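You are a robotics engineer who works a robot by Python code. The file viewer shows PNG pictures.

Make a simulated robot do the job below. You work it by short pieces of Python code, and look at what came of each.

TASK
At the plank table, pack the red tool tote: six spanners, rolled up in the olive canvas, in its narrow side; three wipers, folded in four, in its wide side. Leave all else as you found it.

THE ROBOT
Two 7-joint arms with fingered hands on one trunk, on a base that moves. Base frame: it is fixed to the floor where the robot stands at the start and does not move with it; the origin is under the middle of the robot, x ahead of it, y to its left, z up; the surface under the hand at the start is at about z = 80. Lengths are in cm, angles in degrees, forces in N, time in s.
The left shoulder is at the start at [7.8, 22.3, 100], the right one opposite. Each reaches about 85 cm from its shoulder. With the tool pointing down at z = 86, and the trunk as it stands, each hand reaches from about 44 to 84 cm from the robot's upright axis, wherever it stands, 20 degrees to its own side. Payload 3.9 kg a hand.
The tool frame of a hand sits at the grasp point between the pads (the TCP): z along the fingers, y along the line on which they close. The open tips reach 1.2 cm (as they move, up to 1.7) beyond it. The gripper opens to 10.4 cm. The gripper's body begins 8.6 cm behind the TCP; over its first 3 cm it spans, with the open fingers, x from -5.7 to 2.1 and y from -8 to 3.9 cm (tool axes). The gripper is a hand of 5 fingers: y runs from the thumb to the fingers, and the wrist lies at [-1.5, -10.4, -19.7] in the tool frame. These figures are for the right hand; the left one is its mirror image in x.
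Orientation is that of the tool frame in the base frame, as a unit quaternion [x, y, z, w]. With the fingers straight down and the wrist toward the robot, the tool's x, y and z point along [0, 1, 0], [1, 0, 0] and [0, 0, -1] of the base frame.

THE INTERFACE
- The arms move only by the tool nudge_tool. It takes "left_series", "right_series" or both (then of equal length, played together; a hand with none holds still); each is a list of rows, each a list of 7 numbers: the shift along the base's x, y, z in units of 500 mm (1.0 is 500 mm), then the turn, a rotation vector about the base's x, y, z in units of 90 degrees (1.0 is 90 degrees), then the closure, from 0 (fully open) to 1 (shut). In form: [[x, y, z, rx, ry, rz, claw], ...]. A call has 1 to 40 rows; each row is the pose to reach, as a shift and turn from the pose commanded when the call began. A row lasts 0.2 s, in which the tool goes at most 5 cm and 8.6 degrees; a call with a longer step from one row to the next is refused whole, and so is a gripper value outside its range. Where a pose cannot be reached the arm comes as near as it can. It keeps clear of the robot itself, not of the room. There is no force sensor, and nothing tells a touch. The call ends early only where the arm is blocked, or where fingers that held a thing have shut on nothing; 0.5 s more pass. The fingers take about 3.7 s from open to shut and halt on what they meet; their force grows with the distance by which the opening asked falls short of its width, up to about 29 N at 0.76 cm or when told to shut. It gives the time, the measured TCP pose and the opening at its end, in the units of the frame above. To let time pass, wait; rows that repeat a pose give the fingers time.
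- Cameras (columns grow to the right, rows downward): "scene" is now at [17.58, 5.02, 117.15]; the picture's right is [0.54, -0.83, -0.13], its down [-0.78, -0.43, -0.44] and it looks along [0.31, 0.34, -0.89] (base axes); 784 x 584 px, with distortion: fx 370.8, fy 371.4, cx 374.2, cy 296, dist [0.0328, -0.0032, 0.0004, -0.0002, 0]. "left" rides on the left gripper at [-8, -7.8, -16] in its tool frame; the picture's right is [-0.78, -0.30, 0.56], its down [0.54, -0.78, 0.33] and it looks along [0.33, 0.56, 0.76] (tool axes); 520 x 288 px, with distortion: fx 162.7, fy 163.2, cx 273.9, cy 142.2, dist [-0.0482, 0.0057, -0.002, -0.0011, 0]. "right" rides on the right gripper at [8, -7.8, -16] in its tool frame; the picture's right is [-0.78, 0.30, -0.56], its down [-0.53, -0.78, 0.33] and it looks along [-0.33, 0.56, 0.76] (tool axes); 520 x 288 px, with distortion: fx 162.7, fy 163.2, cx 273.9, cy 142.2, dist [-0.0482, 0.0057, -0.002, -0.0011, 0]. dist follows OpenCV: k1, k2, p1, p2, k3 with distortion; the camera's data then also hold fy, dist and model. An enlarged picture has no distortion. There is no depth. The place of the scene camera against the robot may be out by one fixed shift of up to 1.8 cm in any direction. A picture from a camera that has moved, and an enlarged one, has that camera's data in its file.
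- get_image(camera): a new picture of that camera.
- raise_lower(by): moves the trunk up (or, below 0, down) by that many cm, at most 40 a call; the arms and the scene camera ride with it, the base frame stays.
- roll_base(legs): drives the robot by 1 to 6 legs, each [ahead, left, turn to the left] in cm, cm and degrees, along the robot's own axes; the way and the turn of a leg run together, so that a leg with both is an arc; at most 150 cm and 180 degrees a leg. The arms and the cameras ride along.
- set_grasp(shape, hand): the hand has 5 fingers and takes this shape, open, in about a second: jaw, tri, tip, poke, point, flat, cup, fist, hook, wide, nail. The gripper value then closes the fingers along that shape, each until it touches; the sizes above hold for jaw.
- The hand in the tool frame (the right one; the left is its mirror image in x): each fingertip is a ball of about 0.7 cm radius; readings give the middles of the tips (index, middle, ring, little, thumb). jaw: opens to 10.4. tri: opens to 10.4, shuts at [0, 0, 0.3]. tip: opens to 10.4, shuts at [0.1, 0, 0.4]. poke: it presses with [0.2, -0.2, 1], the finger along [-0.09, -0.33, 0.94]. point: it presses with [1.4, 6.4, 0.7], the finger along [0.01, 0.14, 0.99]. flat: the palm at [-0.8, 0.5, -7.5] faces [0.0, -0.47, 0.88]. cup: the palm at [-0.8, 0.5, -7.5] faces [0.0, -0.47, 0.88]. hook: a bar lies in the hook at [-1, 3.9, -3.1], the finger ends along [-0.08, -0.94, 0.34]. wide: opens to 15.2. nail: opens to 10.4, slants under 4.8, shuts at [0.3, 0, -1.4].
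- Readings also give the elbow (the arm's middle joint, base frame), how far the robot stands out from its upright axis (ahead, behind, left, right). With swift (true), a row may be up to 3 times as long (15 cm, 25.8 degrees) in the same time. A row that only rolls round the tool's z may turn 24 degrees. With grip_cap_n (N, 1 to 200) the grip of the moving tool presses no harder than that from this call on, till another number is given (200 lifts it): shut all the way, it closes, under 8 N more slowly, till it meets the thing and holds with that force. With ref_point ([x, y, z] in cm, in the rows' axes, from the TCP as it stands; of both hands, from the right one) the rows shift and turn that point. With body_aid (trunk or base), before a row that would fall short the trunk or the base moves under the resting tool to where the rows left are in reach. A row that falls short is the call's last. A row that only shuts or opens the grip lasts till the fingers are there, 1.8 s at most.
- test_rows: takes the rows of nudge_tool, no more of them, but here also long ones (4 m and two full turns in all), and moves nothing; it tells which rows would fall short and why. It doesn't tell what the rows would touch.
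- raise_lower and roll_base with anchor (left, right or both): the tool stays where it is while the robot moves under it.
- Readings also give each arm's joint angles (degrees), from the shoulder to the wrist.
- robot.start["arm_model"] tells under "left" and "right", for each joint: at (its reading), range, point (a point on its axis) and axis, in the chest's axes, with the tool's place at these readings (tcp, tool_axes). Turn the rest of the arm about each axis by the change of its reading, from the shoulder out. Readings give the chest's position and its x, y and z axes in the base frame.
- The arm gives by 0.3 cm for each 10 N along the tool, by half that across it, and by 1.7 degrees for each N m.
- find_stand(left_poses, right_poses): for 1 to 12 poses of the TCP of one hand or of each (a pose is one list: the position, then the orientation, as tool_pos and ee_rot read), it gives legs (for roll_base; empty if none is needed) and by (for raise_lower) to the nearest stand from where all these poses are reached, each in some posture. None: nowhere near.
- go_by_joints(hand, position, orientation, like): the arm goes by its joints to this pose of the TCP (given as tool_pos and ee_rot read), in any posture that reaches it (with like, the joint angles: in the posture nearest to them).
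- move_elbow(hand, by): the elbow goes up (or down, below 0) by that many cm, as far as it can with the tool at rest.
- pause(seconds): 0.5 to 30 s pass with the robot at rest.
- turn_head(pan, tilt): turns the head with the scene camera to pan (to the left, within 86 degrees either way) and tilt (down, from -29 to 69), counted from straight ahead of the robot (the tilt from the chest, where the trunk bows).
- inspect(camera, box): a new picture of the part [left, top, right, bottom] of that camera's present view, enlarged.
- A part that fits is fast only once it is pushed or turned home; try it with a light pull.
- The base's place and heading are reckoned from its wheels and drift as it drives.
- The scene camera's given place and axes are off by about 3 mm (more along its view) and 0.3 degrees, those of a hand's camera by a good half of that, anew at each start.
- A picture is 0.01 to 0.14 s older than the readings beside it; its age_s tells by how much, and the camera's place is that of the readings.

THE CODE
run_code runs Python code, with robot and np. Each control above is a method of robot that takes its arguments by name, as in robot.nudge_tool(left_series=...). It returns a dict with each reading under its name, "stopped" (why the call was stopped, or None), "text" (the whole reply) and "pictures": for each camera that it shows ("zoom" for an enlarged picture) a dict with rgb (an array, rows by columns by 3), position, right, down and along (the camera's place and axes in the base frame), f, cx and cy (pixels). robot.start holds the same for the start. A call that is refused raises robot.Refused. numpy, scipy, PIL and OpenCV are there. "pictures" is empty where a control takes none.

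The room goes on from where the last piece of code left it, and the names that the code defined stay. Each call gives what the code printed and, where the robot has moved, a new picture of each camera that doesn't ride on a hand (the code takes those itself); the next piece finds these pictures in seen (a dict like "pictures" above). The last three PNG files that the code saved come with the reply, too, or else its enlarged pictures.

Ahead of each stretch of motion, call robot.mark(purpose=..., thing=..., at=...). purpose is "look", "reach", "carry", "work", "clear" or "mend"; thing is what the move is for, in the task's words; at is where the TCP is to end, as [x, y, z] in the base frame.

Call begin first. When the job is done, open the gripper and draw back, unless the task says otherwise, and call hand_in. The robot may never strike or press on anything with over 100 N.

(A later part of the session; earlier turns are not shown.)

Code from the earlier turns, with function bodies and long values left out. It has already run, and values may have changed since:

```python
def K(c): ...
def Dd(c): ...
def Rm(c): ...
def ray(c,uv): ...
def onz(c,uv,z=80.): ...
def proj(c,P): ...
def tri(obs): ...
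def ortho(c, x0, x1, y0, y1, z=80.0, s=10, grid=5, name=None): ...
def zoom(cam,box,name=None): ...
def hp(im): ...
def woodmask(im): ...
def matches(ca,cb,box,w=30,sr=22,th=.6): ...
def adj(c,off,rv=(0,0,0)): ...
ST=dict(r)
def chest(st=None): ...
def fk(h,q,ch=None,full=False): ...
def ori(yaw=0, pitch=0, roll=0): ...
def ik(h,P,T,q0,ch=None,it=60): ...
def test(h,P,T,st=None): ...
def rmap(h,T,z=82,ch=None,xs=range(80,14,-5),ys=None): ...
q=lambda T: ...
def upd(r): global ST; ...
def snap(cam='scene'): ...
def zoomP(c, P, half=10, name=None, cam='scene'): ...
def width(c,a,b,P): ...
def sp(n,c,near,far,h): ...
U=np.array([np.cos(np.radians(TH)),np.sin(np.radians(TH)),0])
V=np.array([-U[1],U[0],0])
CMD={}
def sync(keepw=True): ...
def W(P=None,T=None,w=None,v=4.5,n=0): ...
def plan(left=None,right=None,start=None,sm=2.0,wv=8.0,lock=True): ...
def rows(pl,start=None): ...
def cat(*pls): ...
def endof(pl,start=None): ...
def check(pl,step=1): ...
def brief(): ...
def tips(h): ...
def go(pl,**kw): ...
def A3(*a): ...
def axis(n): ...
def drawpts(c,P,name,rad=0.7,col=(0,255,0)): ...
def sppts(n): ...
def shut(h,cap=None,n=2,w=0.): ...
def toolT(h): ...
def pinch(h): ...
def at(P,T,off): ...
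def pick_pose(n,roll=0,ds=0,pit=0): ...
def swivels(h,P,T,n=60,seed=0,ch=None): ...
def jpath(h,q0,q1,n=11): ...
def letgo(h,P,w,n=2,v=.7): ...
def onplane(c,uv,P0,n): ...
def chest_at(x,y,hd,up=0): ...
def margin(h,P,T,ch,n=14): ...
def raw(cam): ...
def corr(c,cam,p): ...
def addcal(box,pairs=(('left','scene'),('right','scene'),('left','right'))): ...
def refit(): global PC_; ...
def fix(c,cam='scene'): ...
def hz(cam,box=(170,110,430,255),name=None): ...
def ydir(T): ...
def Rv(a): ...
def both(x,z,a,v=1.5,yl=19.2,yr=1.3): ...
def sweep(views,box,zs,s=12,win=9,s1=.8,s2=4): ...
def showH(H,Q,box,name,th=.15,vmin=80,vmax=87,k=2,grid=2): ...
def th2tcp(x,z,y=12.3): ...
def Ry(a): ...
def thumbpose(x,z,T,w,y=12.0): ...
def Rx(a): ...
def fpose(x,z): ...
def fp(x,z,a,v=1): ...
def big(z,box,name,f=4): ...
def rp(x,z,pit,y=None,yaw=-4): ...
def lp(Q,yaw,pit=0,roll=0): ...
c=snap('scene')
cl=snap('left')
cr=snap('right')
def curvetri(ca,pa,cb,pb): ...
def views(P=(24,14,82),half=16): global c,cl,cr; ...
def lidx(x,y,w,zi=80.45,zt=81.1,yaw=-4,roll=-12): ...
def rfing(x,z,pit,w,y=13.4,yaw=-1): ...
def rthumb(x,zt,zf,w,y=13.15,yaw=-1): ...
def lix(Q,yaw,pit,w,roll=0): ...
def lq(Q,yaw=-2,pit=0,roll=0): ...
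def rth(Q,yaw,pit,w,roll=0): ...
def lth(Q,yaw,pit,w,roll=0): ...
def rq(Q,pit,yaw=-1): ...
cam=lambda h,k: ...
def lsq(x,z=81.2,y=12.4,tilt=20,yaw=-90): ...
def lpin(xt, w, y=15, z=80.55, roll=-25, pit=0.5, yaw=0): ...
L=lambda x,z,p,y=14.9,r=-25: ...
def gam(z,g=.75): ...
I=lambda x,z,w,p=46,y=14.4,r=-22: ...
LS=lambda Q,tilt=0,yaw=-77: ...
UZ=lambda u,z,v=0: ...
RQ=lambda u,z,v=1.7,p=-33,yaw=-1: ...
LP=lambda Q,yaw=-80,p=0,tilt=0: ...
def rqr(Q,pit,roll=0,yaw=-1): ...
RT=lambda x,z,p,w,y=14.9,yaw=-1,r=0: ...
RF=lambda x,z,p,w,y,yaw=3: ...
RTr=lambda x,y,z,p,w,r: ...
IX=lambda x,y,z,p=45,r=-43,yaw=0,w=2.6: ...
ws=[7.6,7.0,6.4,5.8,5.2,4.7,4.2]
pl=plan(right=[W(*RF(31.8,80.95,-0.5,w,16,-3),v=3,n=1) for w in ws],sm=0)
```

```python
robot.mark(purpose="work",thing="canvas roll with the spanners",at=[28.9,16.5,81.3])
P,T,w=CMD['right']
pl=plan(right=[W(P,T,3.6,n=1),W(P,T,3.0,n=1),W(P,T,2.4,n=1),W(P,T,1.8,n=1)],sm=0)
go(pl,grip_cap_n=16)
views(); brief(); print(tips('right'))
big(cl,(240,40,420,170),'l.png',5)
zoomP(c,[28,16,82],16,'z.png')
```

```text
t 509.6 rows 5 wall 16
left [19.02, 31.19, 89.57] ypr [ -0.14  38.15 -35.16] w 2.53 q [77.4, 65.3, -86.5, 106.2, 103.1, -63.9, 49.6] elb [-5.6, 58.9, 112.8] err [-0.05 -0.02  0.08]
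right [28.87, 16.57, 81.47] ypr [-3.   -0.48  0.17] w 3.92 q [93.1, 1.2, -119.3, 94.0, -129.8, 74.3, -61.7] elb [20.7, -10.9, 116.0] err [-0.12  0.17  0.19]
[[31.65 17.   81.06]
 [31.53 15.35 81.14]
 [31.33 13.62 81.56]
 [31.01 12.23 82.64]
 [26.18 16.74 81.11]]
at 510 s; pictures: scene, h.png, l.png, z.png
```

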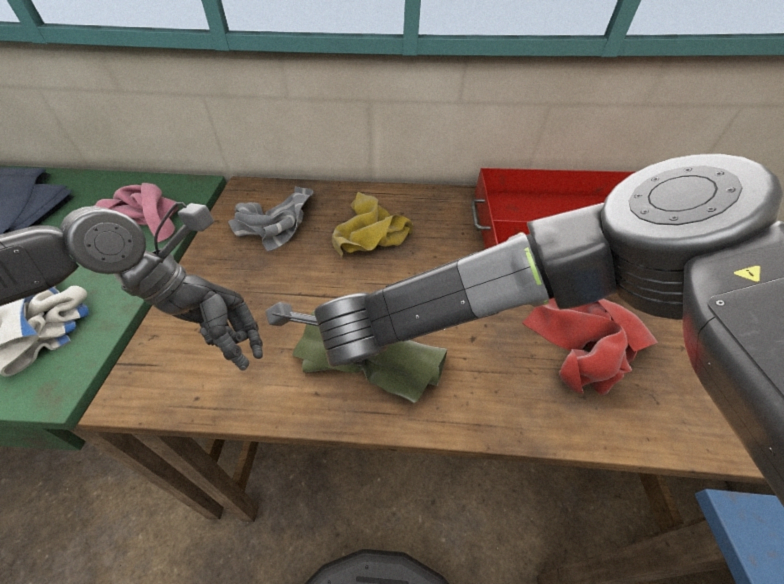

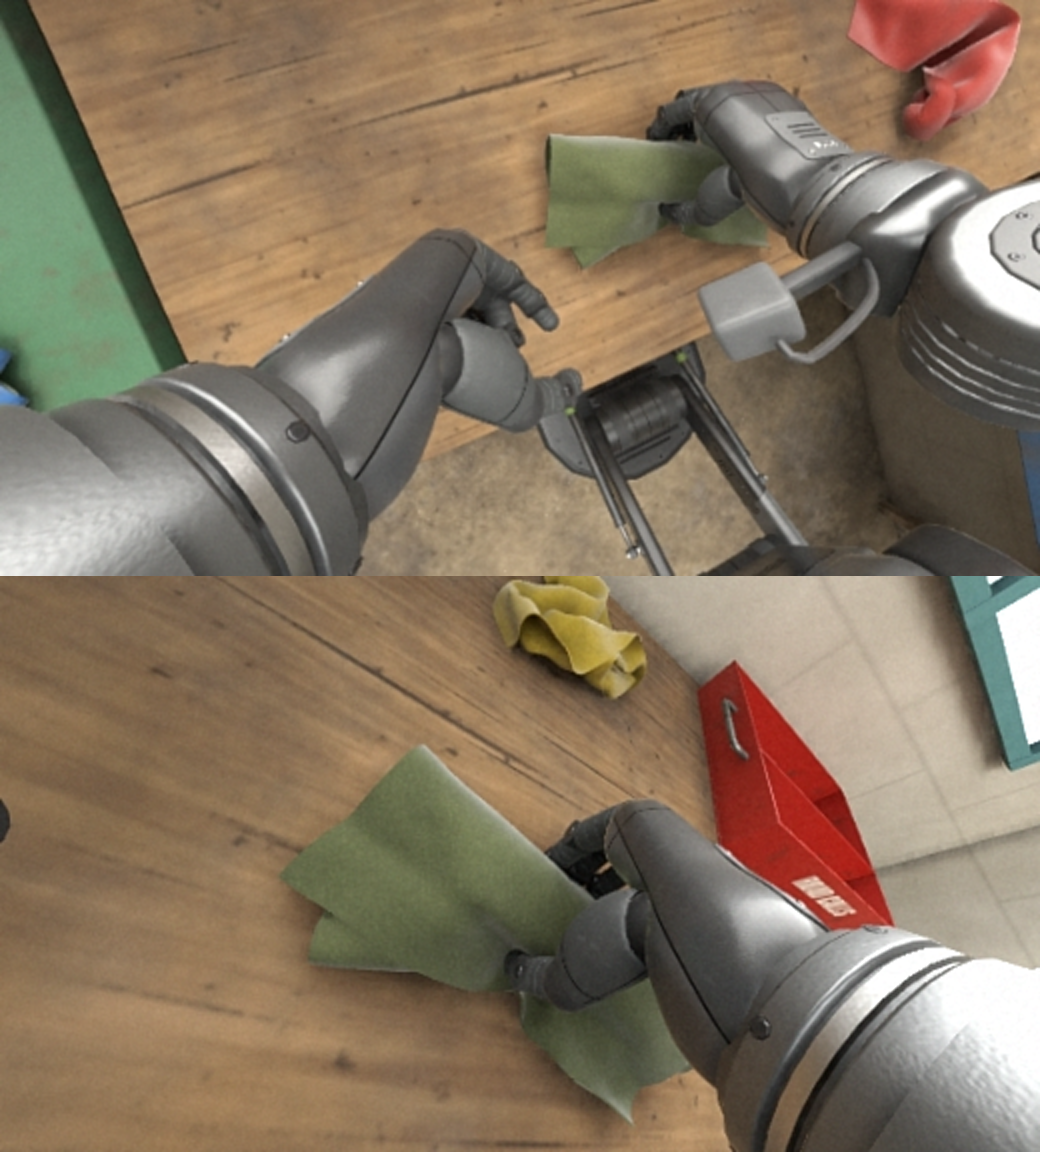

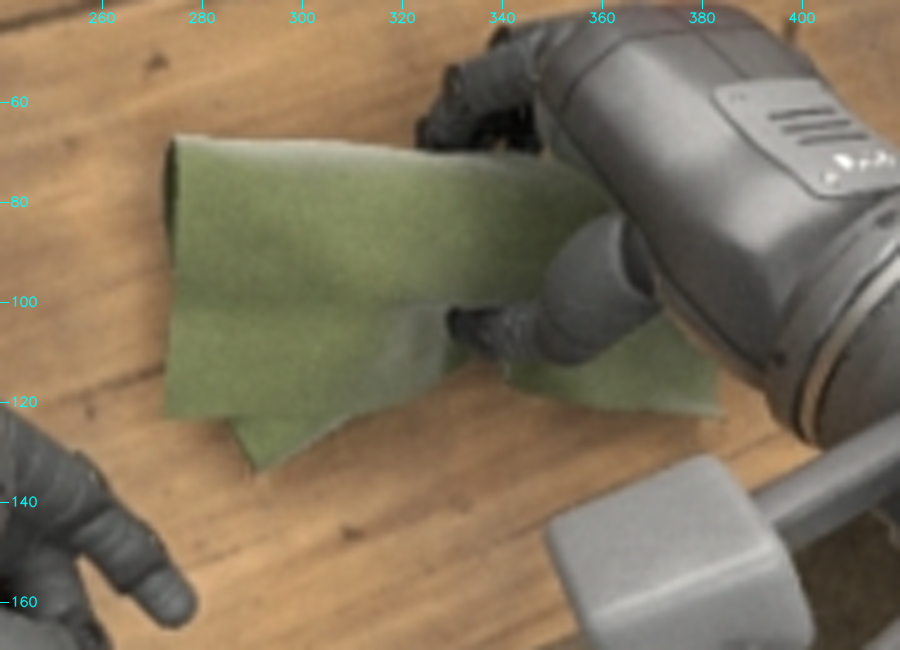

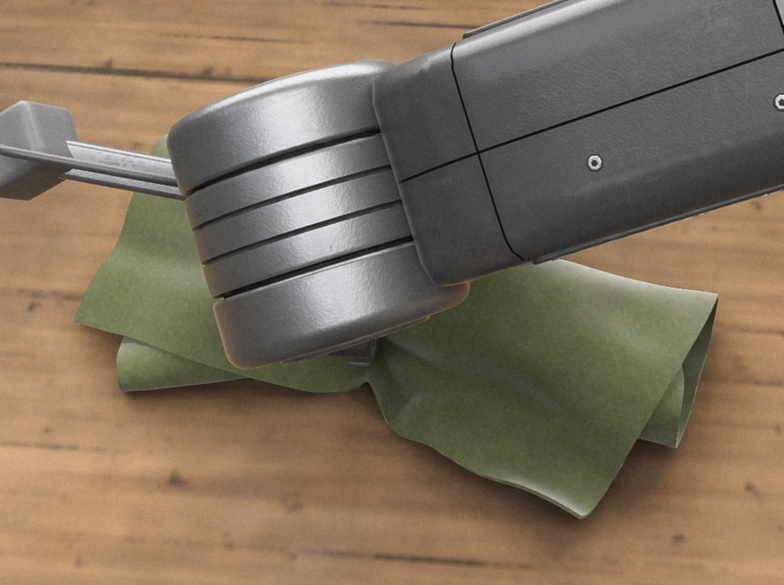

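```python
robot.mark(purpose="carry",thing="canvas roll with the spanners",at=[28.9,16.5,84])
P,T,w=CMD['right']
pl=plan(right=[W(P+np.array([0,0,2.6]),T,1.8,v=0.55)],sm=0)
go(pl,grip_cap_n=16)
views(); brief(); print(tips('right'))
big(cl,(240,40,420,170),'l.png',5)
zoomP(c,[28,16,83],16,'z.png')
```

```text
t 511.1 rows 5 wall 17
left [19.05, 31.21, 89.57] ypr [ -0.14  38.07 -35.24] w 2.53 q [77.4, 65.3, -86.5, 106.3, 103.1, -63.9, 49.7] elb [-5.6, 58.9, 112.8] err [-0.02  0.    0.08]
right [28.82, 16.54, 83.94] ypr [-3.   -0.33 -0.15] w 2.53 q [95.8, 2.0, -117.4, 96.1, -127.0, 75.8, -63.0] elb [20.8, -11.4, 117.7] err [-0.17  0.14  0.06]
[[30.73 17.03 83.57]
 [30.48 15.44 83.66]
 [30.68 13.81 83.89]
 [30.71 12.09 85.19]
 [27.09 16.79 83.79]]
at 511 s; pictures: scene, h.png, l.png, z.png
```

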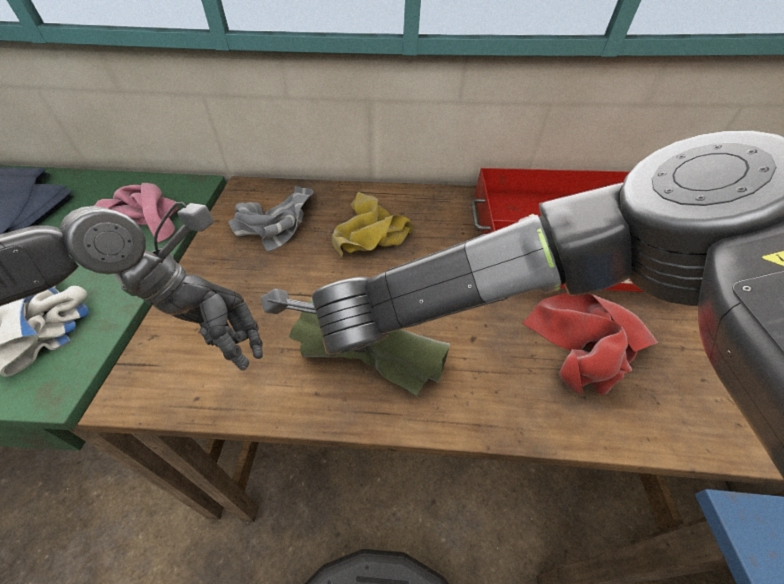

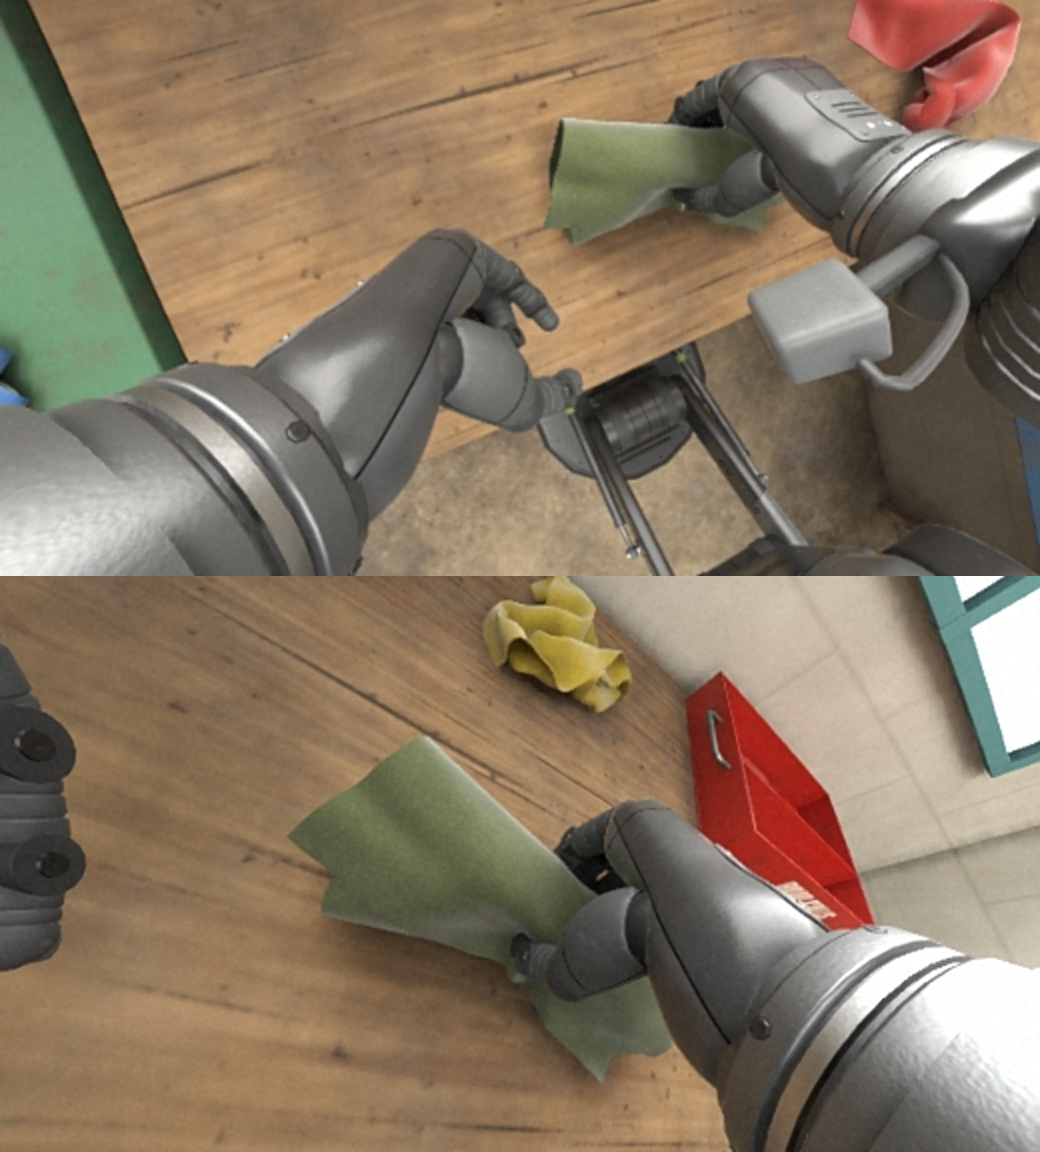

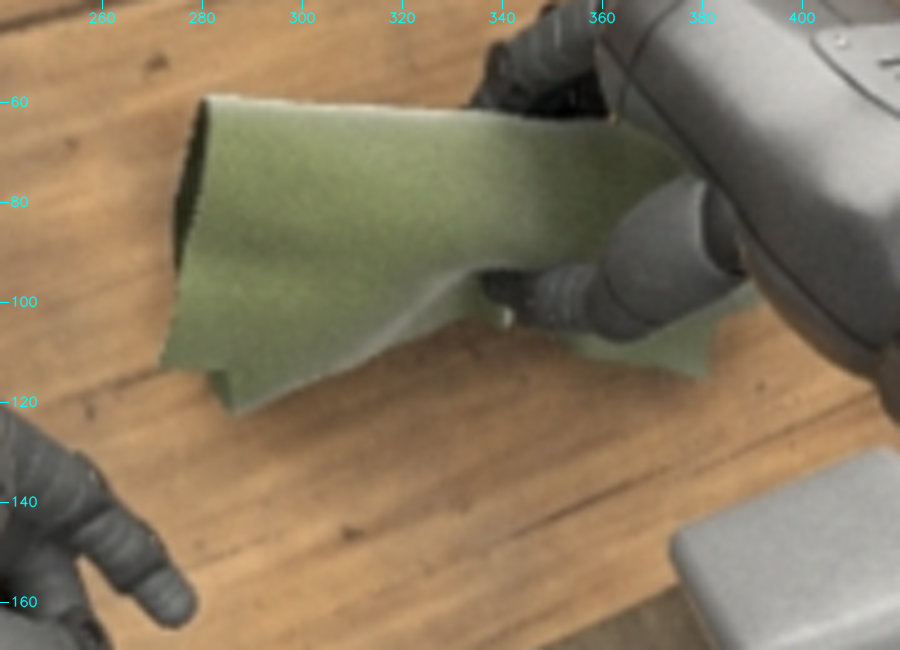

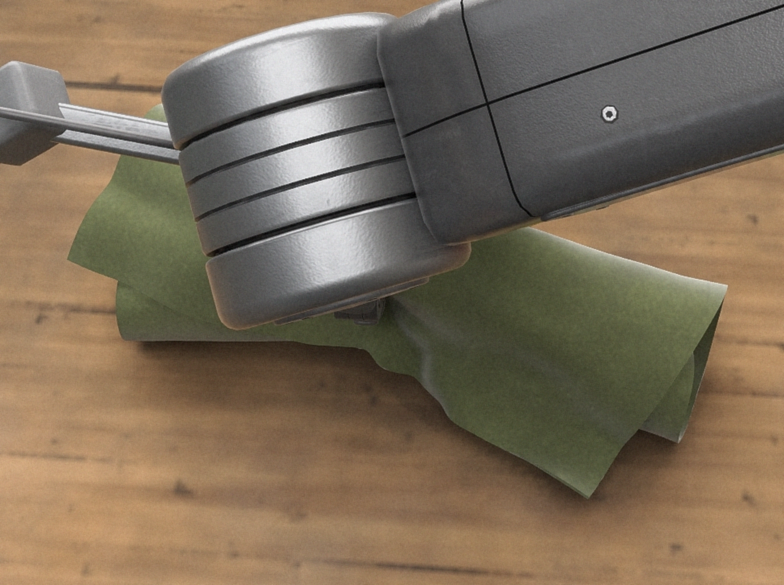

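```python
print(tri([(cl,(281,59)),(cr,(213.5,81))]))
print(tri([(cl,(271.5,112.5)),(cr,(144.5,128.5))]))
print(tri([(cl,(287,121.5)),(cr,(161,168.5))]))
print(tri([(cl,(380,115)),(cr,(301,252))]))
z1=zoomP(c,[28,16,83],16,'z.png')
big(cr,(130,60,360,270),'r.png',4)
zl=hz('left',(255,45,395,135),'l.png')
```

```text
(array([32.79, 26.76, 87.21]), [0.012888753783951762, 0.012888753783947087])
(array([26.55, 29.18, 84.58]), [0.04347520411593791, 0.0434752041159424])
(array([24.74, 26.61, 82.29]), [0.05644210127293556, 0.05644210127293717])
(array([21.9 ,  7.1 , 80.88]), [0.13715059020850412, 0.13715059020849718])
at 511 s; pictures: z.png, r.png, l.png
```

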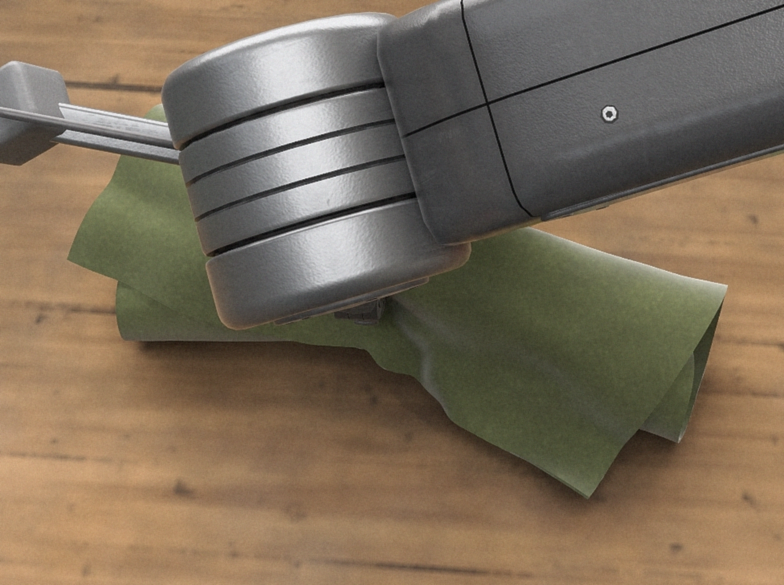

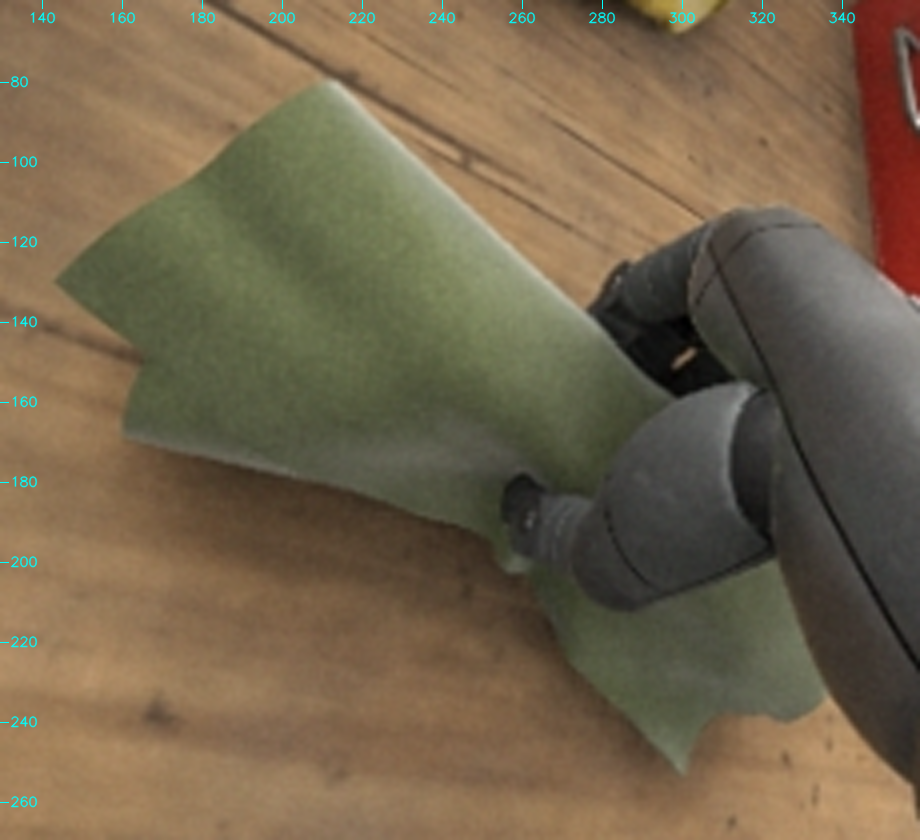

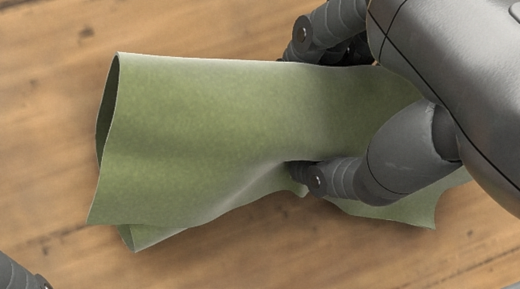

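```python
P,T,w=CMD['right']
pl=plan(right=[W(P,T,1.0,n=1),W(P+np.array([0,0,0.4]),T,0.4,n=1),W(P+np.array([0,0,3.0]),T,0.4,v=0.55)],sm=0)
go(pl,grip_cap_n=16)
views(); brief(); print(tips('right'))
z1=zoomP(c,[28,16,85],16,'z.png')
zl=hz('left',(255,30,435,140),'l.png')
```

```text
t 513.1 rows 8 wall 22
left [19.03, 31.2, 89.56] ypr [ -0.14  38.07 -35.24] w 2.53 q [77.4, 65.3, -86.5, 106.3, 103.1, -63.9, 49.7] elb [-5.7, 58.9, 112.8] err [-0.04 -0.01  0.07]
right [28.83, 16.56, 87.04] ypr [-3.   -0.49 -0.15] w 2.33 q [99.1, 3.0, -115.1, 98.2, -124.0, 77.4, -64.5] elb [20.7, -11.9, 119.6] err [-0.16  0.16  0.16]
[[30.61 17.04 86.76]
 [30.27 15.39 86.81]
 [30.11 13.64 87.17]
 [30.4  12.23 88.34]
 [27.1  16.81 86.88]]
at 514 s; pictures: scene, h.png, z.png, l.png
```

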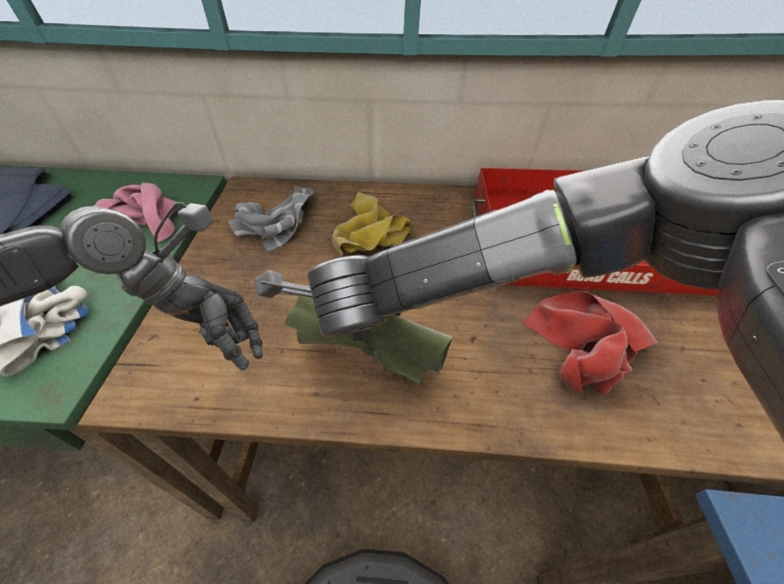

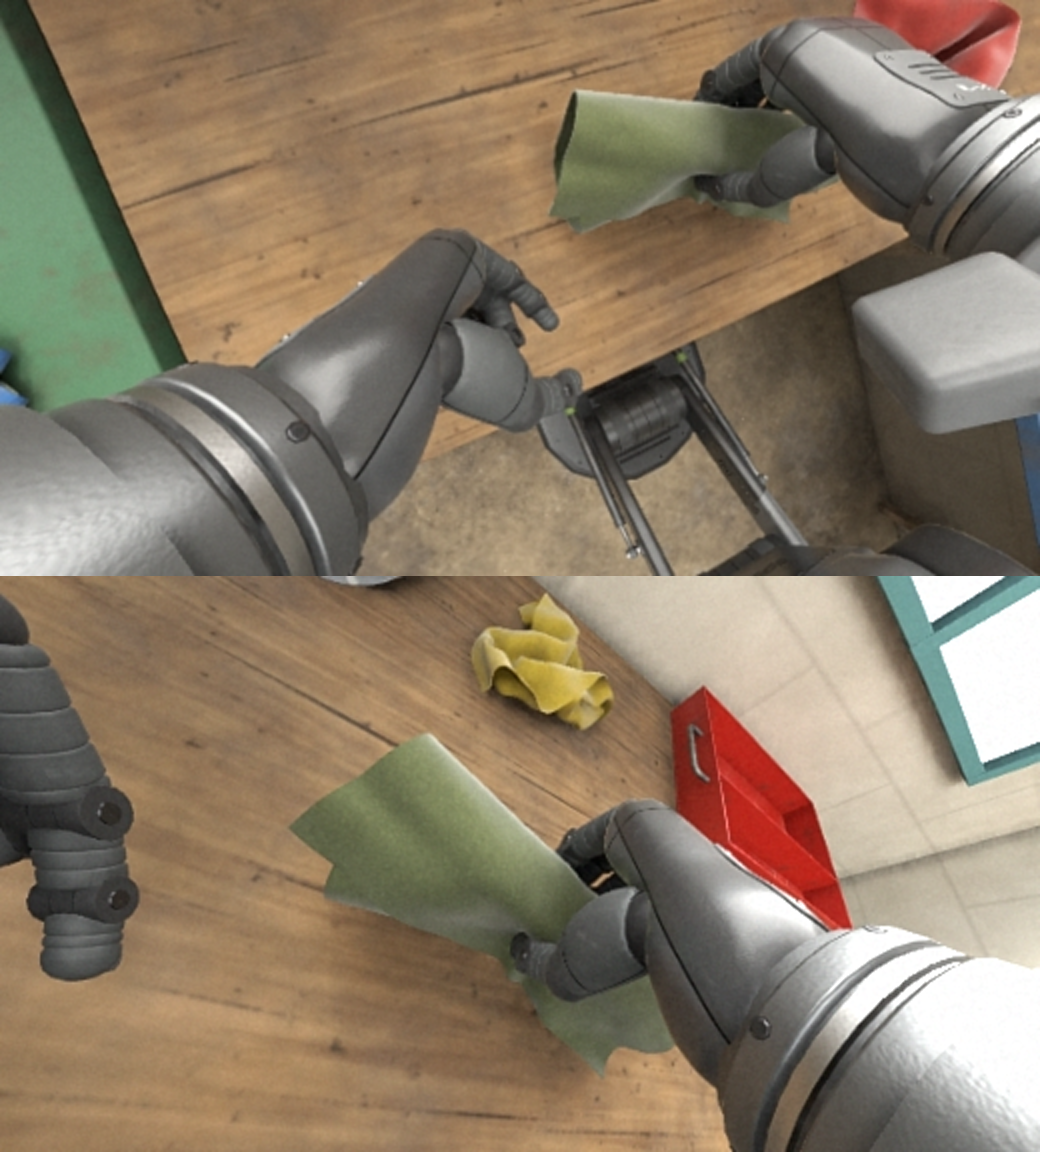

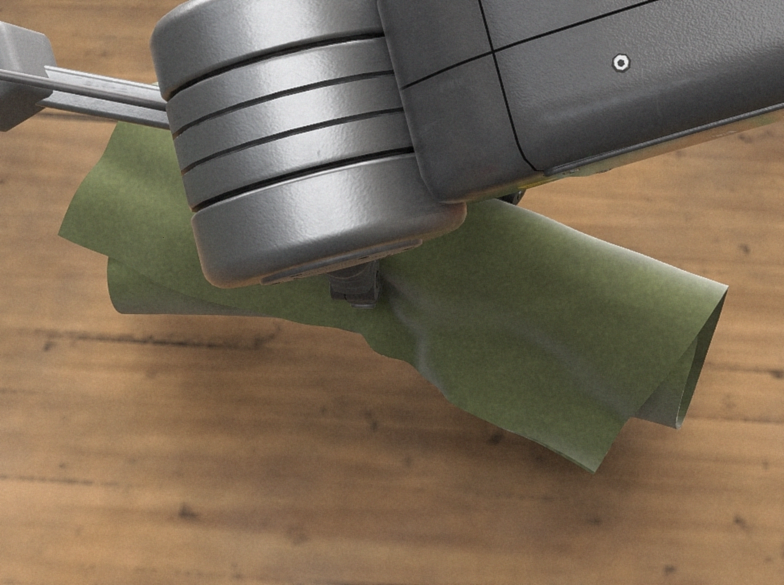

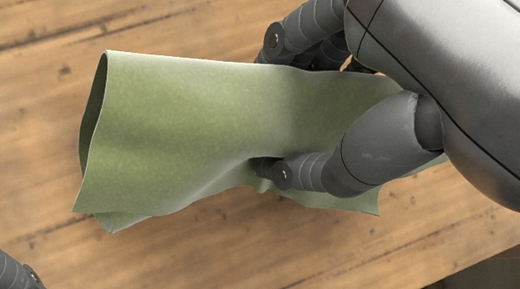

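```python
def pr(o):
    p,e=tri(o); print(np.round(p,2),np.round(e,2))
pr([(cl,(288,46)),(cr,(214,79.5))])
pr([(cl,(275.5,106)),(cr,(144.5,126)),(z1,(58,236))])
pr([(cl,(289.5,116.5)),(cr,(163,160.5)),(z1,(116,312))])
pr([(cl,(394,110.5)),(cr,(301.5,249.5)),(z1,(596,472))])
pr([(cr,(333,237)),(z1,(680,428))])
for zz in [86,87,88,89,90]: print(zz,np.round(onz(z1,(728,287),zz),1))
for zz in [82,83,84,85]: print(zz,np.round(onz(z1,(680,428),zz),1))
big(cr,(130,60,360,270),'r.png',4)
```

```text
[32.59 26.78 90.72] [0.03 0.03]
[26.7  29.25 87.71] [0.19 0.07 0.22]
[25.33 26.88 84.94] [0.11 0.19 0.18]
[22.23  6.96 83.89] [0.06 0.08 0.03]
[24.2   3.94 86.08] [0.72 0.72]
86 [30.2  2.7 86. ]
87 [29.5  2.8 87. ]
88 [28.7  3.  88. ]
89 [28.   3.1 89. ]
90 [27.3  3.2 90. ]
82 [25.8  3.8 82. ]
83 [25.2  3.9 83. ]
84 [24.6  4.  84. ]
85 [24.   4.1 85. ]
at 514 s; pictures: r.png
```

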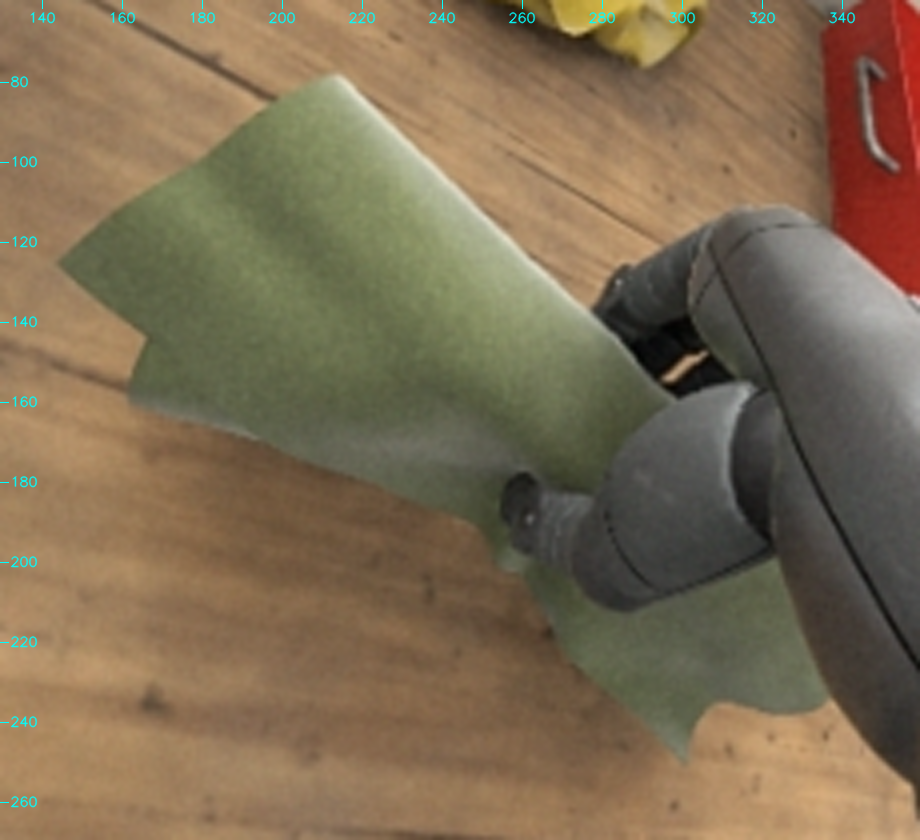

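```python
robot.mark(purpose="carry",thing="canvas roll with the spanners",at=[57.3,-22,93])
pl=plan(right=[W(np.array([30.5,14.5,90.0]),ori(-2,0,-3),0.4,v=1.1),
               W(np.array([36,8.5,93.0]),ori(1,0,-4),0.4,v=1.8),
               W(np.array([46,-3,93.6]),ori(4,0,-4),0.4,v=2.2),
               W(np.array([54.5,-15,93.6]),ori(7,0,-4),0.4,v=2.2),
               W(np.array([56.6,-19.5,93.2]),ori(7.5,0,-4),0.4,v=1.5),
               W(np.array([57.2,-21.5,92.6]),ori(7.5,0,-4),0.4,v=0.9)],sm=2)
print(len(pl['right']))
print(check(pl)['text'][:300])
print(np.round(ori(0,0,-4).apply([0,0,-1]) if hasattr(ori(),'apply') else ori(0,0,-4)@np.array([0,0,-1]),3))
```

```text
30
rows 30 step 1 | every row is in reach
every row is in reach
right fingertips at the last pose, as now bent (base frame): [[58.7, -20.5, 92.4], [58.7, -22.2, 92.6], [58.8, -23.9, 93.0], [59.4, -25.2, 94.2], [55.4, -21.4, 92.5]]
[0.   0.07 1.  ]
at 514 s; pictures: scene
```

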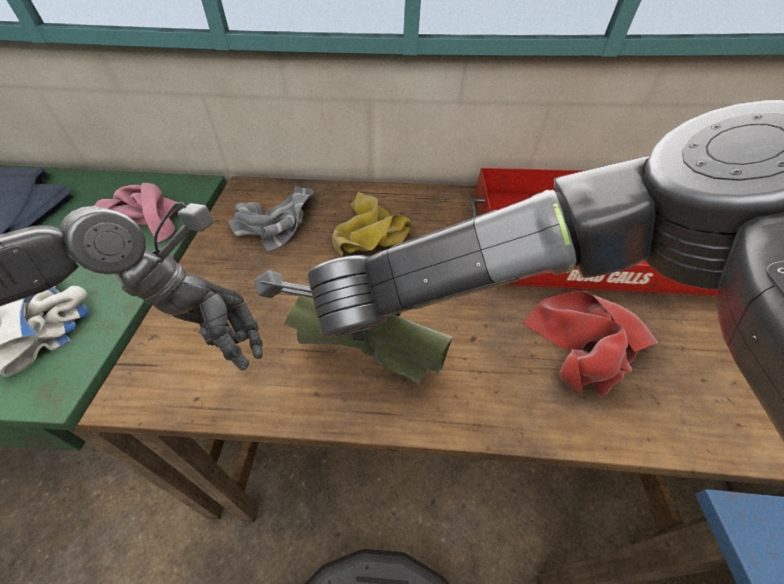

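```python
pl2=plan(right=[W(np.array([59.5,-22,84.5]),ori(7.5,-18,-4),0.4,v=2),W(np.array([57.6,-22,81.8]),ori(7.5,0,-2),0.4,v=1)],start=endof(pl))
t=check(cat(pl,pl2),step=2)['text']; print(t[:200])
if 'every row' in t:
    go(pl,grip_cap_n=16)
    views(); brief(); print(tips('right'))
    z1=zoomP(c,[57,-22,88],22,'z.png')
    zr=hz('right',(120,40,440,217),'r.png')
```

```text
rows 40 step 2 | every row is in reach
every row is in reach
right fingertips at the last pose, as now bent (base frame): [[59.1, -21.0, 81.6], [59.1, -22.7, 81.8], [59.2, -24.4, 82.1], [59.8, -25.8, 83.3], [55.8, -21.8, 81.7]]
t 520.5 rows 30 wall 83
left [19.06, 31.08, 89.58] ypr [  0.05  38.2  -35.09] w 2.53 q [77.4, 65.5, -86.5, 106.4, 103.1, -63.9, 49.5] elb [-5.7, 58.9, 112.8] err [-0.01 -0.13  0.09]
right [57.11, -21.36, 92.72] ypr [ 7.38  0.   -3.82] w 2.31 q [96.0, 36.7, -108.1, 50.1, -91.5, 44.3, -163.0] elb [17.6, -30.6, 117.7] err [-0.09  0.14  0.12]
[[ 58.7  -20.49  92.49]
 [ 58.75 -22.31  92.63]
 [ 58.89 -23.99  93.02]
 [ 59.44 -25.24  94.27]
 [ 55.37 -21.43  92.57]]
at 521 s; pictures: scene, h.png, z.png, r.png
```

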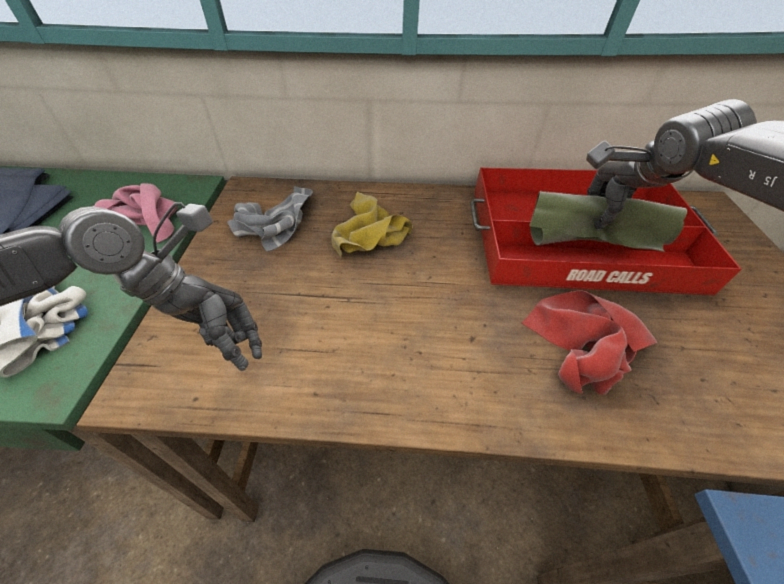

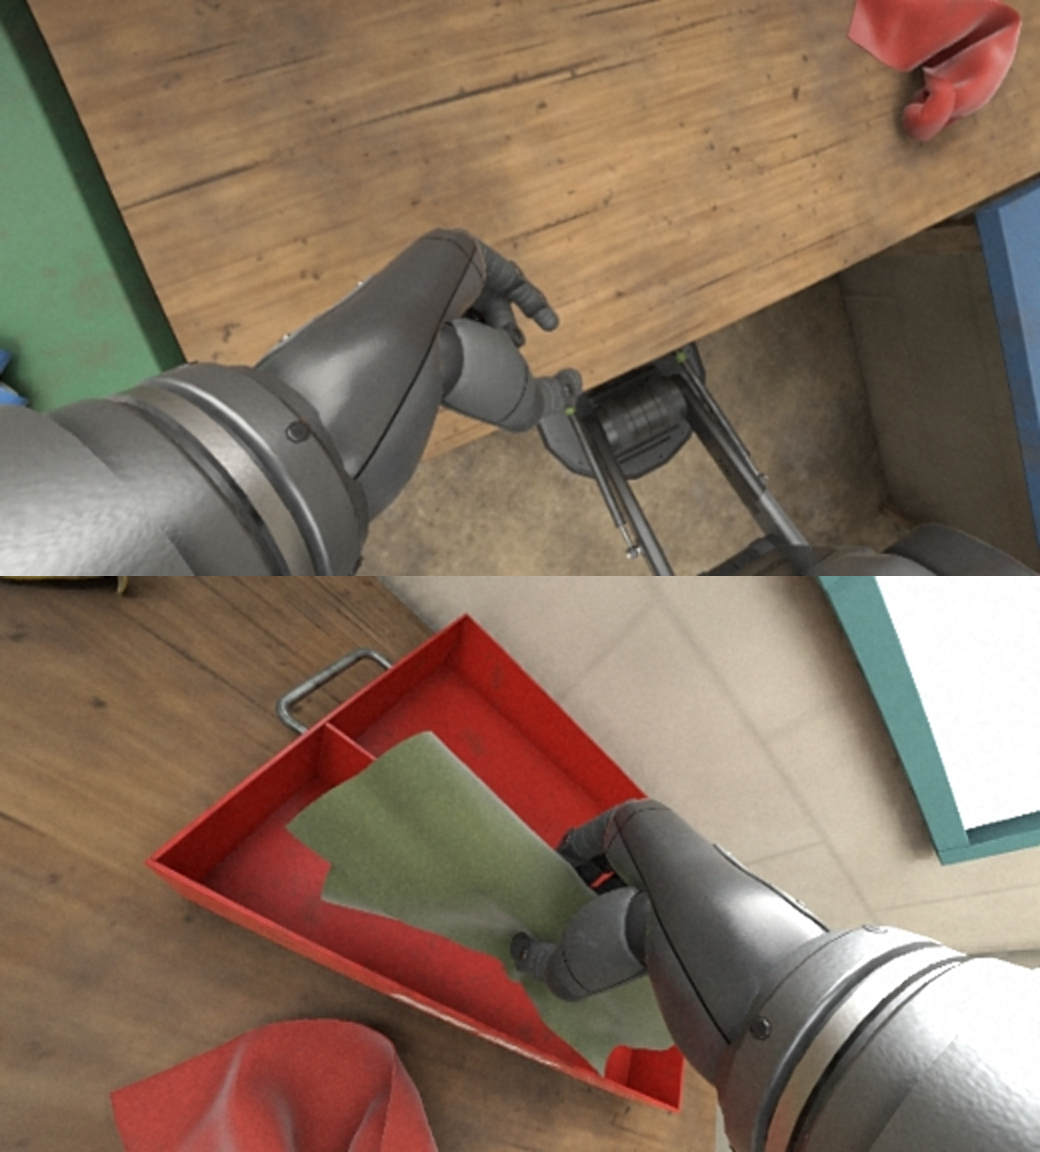

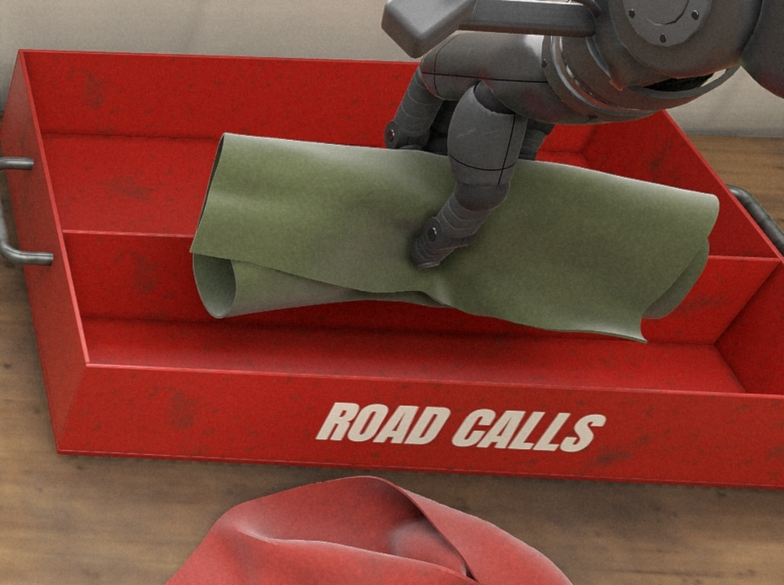

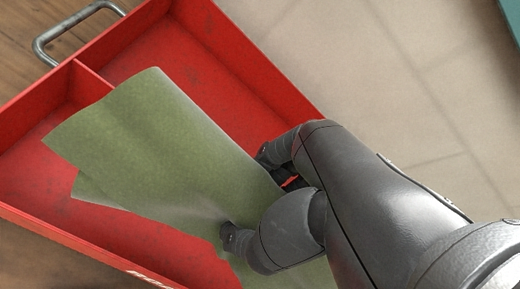

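```python
A=tri([(cr,(73.5,143.5)),(z1,(85,365))]);print('near-left',A)
print('div-left',tri([(cr,(164,74)),(z1,(64,231))]))
print('far-left',tri([(cr,(233.5,19)),(z1,(19,49))]))
for nm,uv in [('nl',(73.5,143.5)),('nr',(339.5,267.5)),('dl',(164,74)),('fl',(233.5,19))]: print(nm,np.round(onz(cr,uv,87),2))
for nm,uv in [('nl',(85,365)),('n2',(783,394)),('dl',(64,231)),('dr',(778,259)),('fl',(19,49))]: print(nm,np.round(onz(z1,uv,87),2))
P,T,w=CMD['right']
Pm=np.array(ST['right']['tool_pos']) if 'right' in ST and 'tool_pos' in ST['right'] else P
def loc(Q): 
    d=Q-P; return np.round([d@U,d@V,d[2]],2)
for o in [[(cr,(213.5,78.5)),(z1,(224,133))],[(cr,(143,124.5)),(z1,(191,252))],[(cr,(160.5,162)),(z1,(220,318))],[(cr,(301.5,249.5)),(z1,(647,342))],[(cr,(258,201.5)),(z1,(441,305))],[(cr,(262,189)),(z1,(434,231))],[(cr,(284,129)),(z1,(391,134))]]:
    p,e=tri(o); print(np.round(p,2),loc(p),np.round(e,2))
print(robot.start['arm_model']['right'][6] if isinstance(robot.start['arm_model']['right'],list) else str(robot.start['arm_model']['right'])[:1500])
big(cr,(230,90,400,250),'r.png',6)
z2=zoomP(c,[57,-22,95],10,'z.png')
```

```text
near-left (array([49.36, -5.04, 86.78]), [0.04718355222311915, 0.04718355222312636])
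div-left (array([61.32, -4.06, 86.8 ]), [0.05681015356029633, 0.056810153560292245])
far-left (array([82.26, -1.33, 86.73]), [0.007161006312517293, 0.007161006312518623])
nl [49.33 -5.17 87.  ]
nr [ 54.17 -46.6   87.  ]
dl [61.25 -4.1  87.  ]
fl [81.85 -1.48 87.  ]
nl [49.15 -4.95 87.  ]
n2 [ 53.56 -40.91  87.  ]
dl [60.97 -4.04 87.  ]
dr [ 65.77 -44.86  87.  ]
fl [81.76 -1.28 87.  ]
[ 59.   -10.36  95.76] [ 3.03 10.87  3.16] [0.01 0.01]
[52.8  -9.08 92.48] [-2.99 12.83 -0.12] [0.09 0.09]
[ 52.   -11.69  88.93] [-4.07 10.33 -3.67] [0.06 0.06]
[ 52.4  -32.26  90.27] [ -5.97 -10.16  -2.33] [0.01 0.01]
[ 54.49 -23.17  89.59] [-2.88 -1.36 -3.01] [0.14 0.14]
[ 54.13 -20.61  94.34] [-2.95  1.23  1.74] [0. 0.]
[ 61.28 -19.3   95.29] [4.3  1.73 2.69] [0.09 0.09]
{'at': [122.68, 16.12, -80.37, 96.57, -106.83, 96.15, -101.89], 'range': [[-66.0, 170.0], [-23.0, 147.0], [-147.0, 147.0], [2.0, 144.0], [-164.0, 164.0], [-115.0, 115.0], [-172.0, 172.0]], 'point': [[3.84, -15.55, 0.01], [3.85, -22.5, -0.01], [11.79, -25.23, 5.1], [30.59, -29.72, 17.59], [32.67, -20.65, 20.91], [33.61, -0.66, 25.62], [37.88, -0.64, 22.15]], 'axis': [[0.0005, -1.0, -0.0019], [0.5412, 0.0018, -0.8409], [0.808, -0.2782, 0.5194], [-0.5726, -0.1626, 0.8036], [0.0458, 0.9723, 0.2293], [-0.6178, 0.2079, -0.7584], [0.7756, 0.0021, -0.6312]], 'slides': [False, False, False, False, False, False, False], 'tcp': [48.48, 0.9, 8.98], 'tool_axes': [[-0.0004, 1.0, 0.0028], [0.9709, -0.0003, 0.2395], [0.2395, 0.0029, -0.9709]]}
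at 521 s; pictures: r.png, z.png
```

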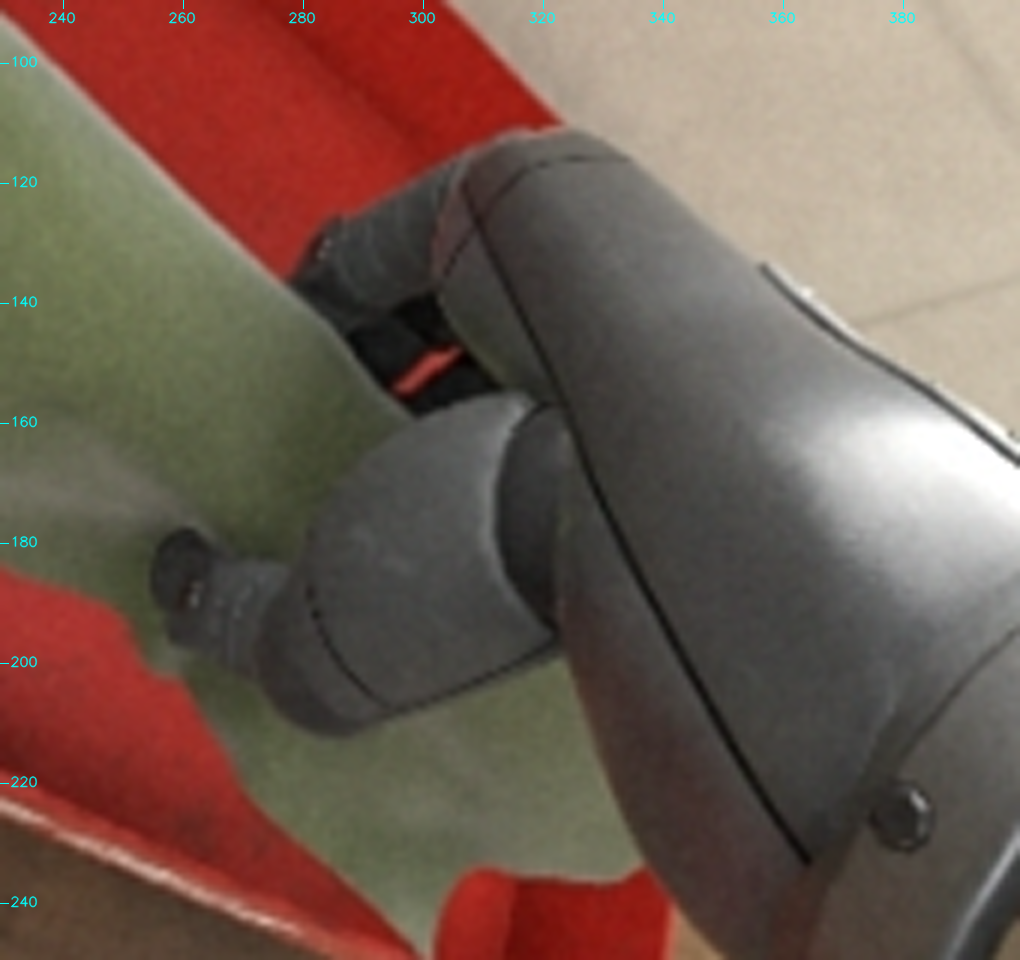

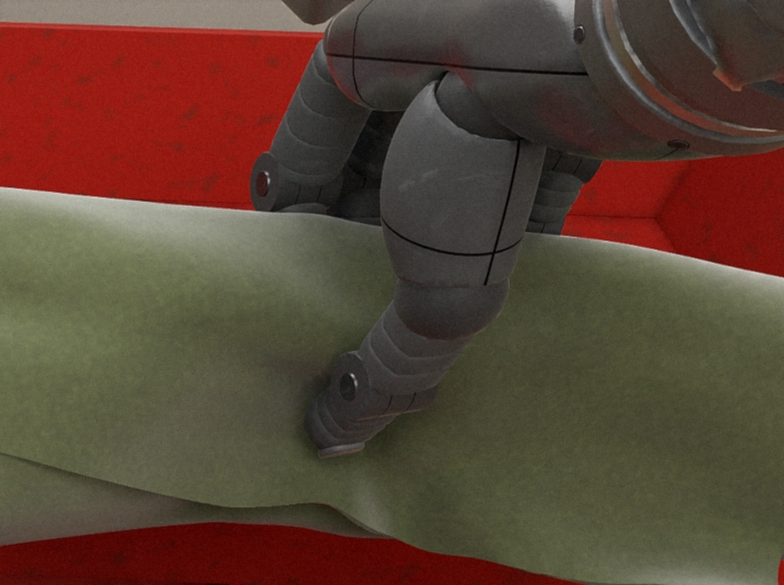

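```python
balls=[]
for o,r in [([(cr,(286,198)),(z2,(452,300))],1.3),([(cr,(302,181)),(z2,(458,195))],1.8),([(cr,(315,128)),(z2,(365,62))],1.3)]:
    p,e=tri(o); print(np.round(p,2),loc(p),np.round(e,2)); l=loc(p); balls.append((l[0],l[2],r))
balls+=[(-2.95,1.74,0.9),(4.4,2.7,0.95),(3.0,0.9,0.8)]
def clr(u,z,p,ex=0):
    a=np.radians(p); dn=dd=9
    for y,h,r in balls:
        y=y+ex*np.sign(y)
        uu=u+y*np.cos(a)+h*np.sin(a); zz=z-y*np.sin(a)+h*np.cos(a)
        dz=max(0,zz-86.9)
        dn=min(dn,(np.hypot(uu-48.75,dz) if uu>48.75 else dz)-r); dd=min(dd,(np.hypot(60.35-uu,dz) if uu<60.35 else dz)-r)
    return round(dn,2),round(dd,2)
for s in [(55.6,88,-14),(56.3,85.4,-20),(56.3,84.6,-20),(55.2,83.8,-8),(54.1,83,6),(53.8,82.9,10),(53.4,82.9,15),(53,82.9,20)]: print(s,clr(*s),clr(*s,ex=0.45))
```

```text
[ 53.57 -21.54  97.25] [-3.62  0.37  4.65] [0.05 0.05]
[ 54.51 -20.86  99.4 ] [-2.6   0.93  6.8 ] [0. 0.]
[ 59.8  -19.87  99.7 ] [2.76 1.33 7.1 ] [0.15 0.15]
(55.6, 88, -14) (np.float64(3.23), np.float64(2.59)) (np.float64(2.8), np.float64(2.44))
(56.3, 85.4, -20) (np.float64(1.73), np.float64(0.78)) (np.float64(1.3), np.float64(0.43))
(56.3, 84.6, -20) (np.float64(1.39), np.float64(0.74)) (np.float64(0.94), np.float64(0.32))
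(55.2, 83.8, -8) (np.float64(1.13), np.float64(0.23)) (np.float64(0.71), np.float64(-0.19))
(54.1, 83, 6) (np.float64(1.19), np.float64(0.64)) (np.float64(0.83), np.float64(0.19))
(53.8, 82.9, 10) (np.float64(1.29), np.float64(0.8)) (np.float64(0.95), np.float64(0.35))
(53.4, 82.9, 15) (np.float64(1.35), np.float64(1.05)) (np.float64(0.92), np.float64(0.62))
(53, 82.9, 20) (np.float64(1.17), np.float64(1.34)) (np.float64(0.75), np.float64(0.92))
at 521 s; pictures: none, as the robot has not moved
```

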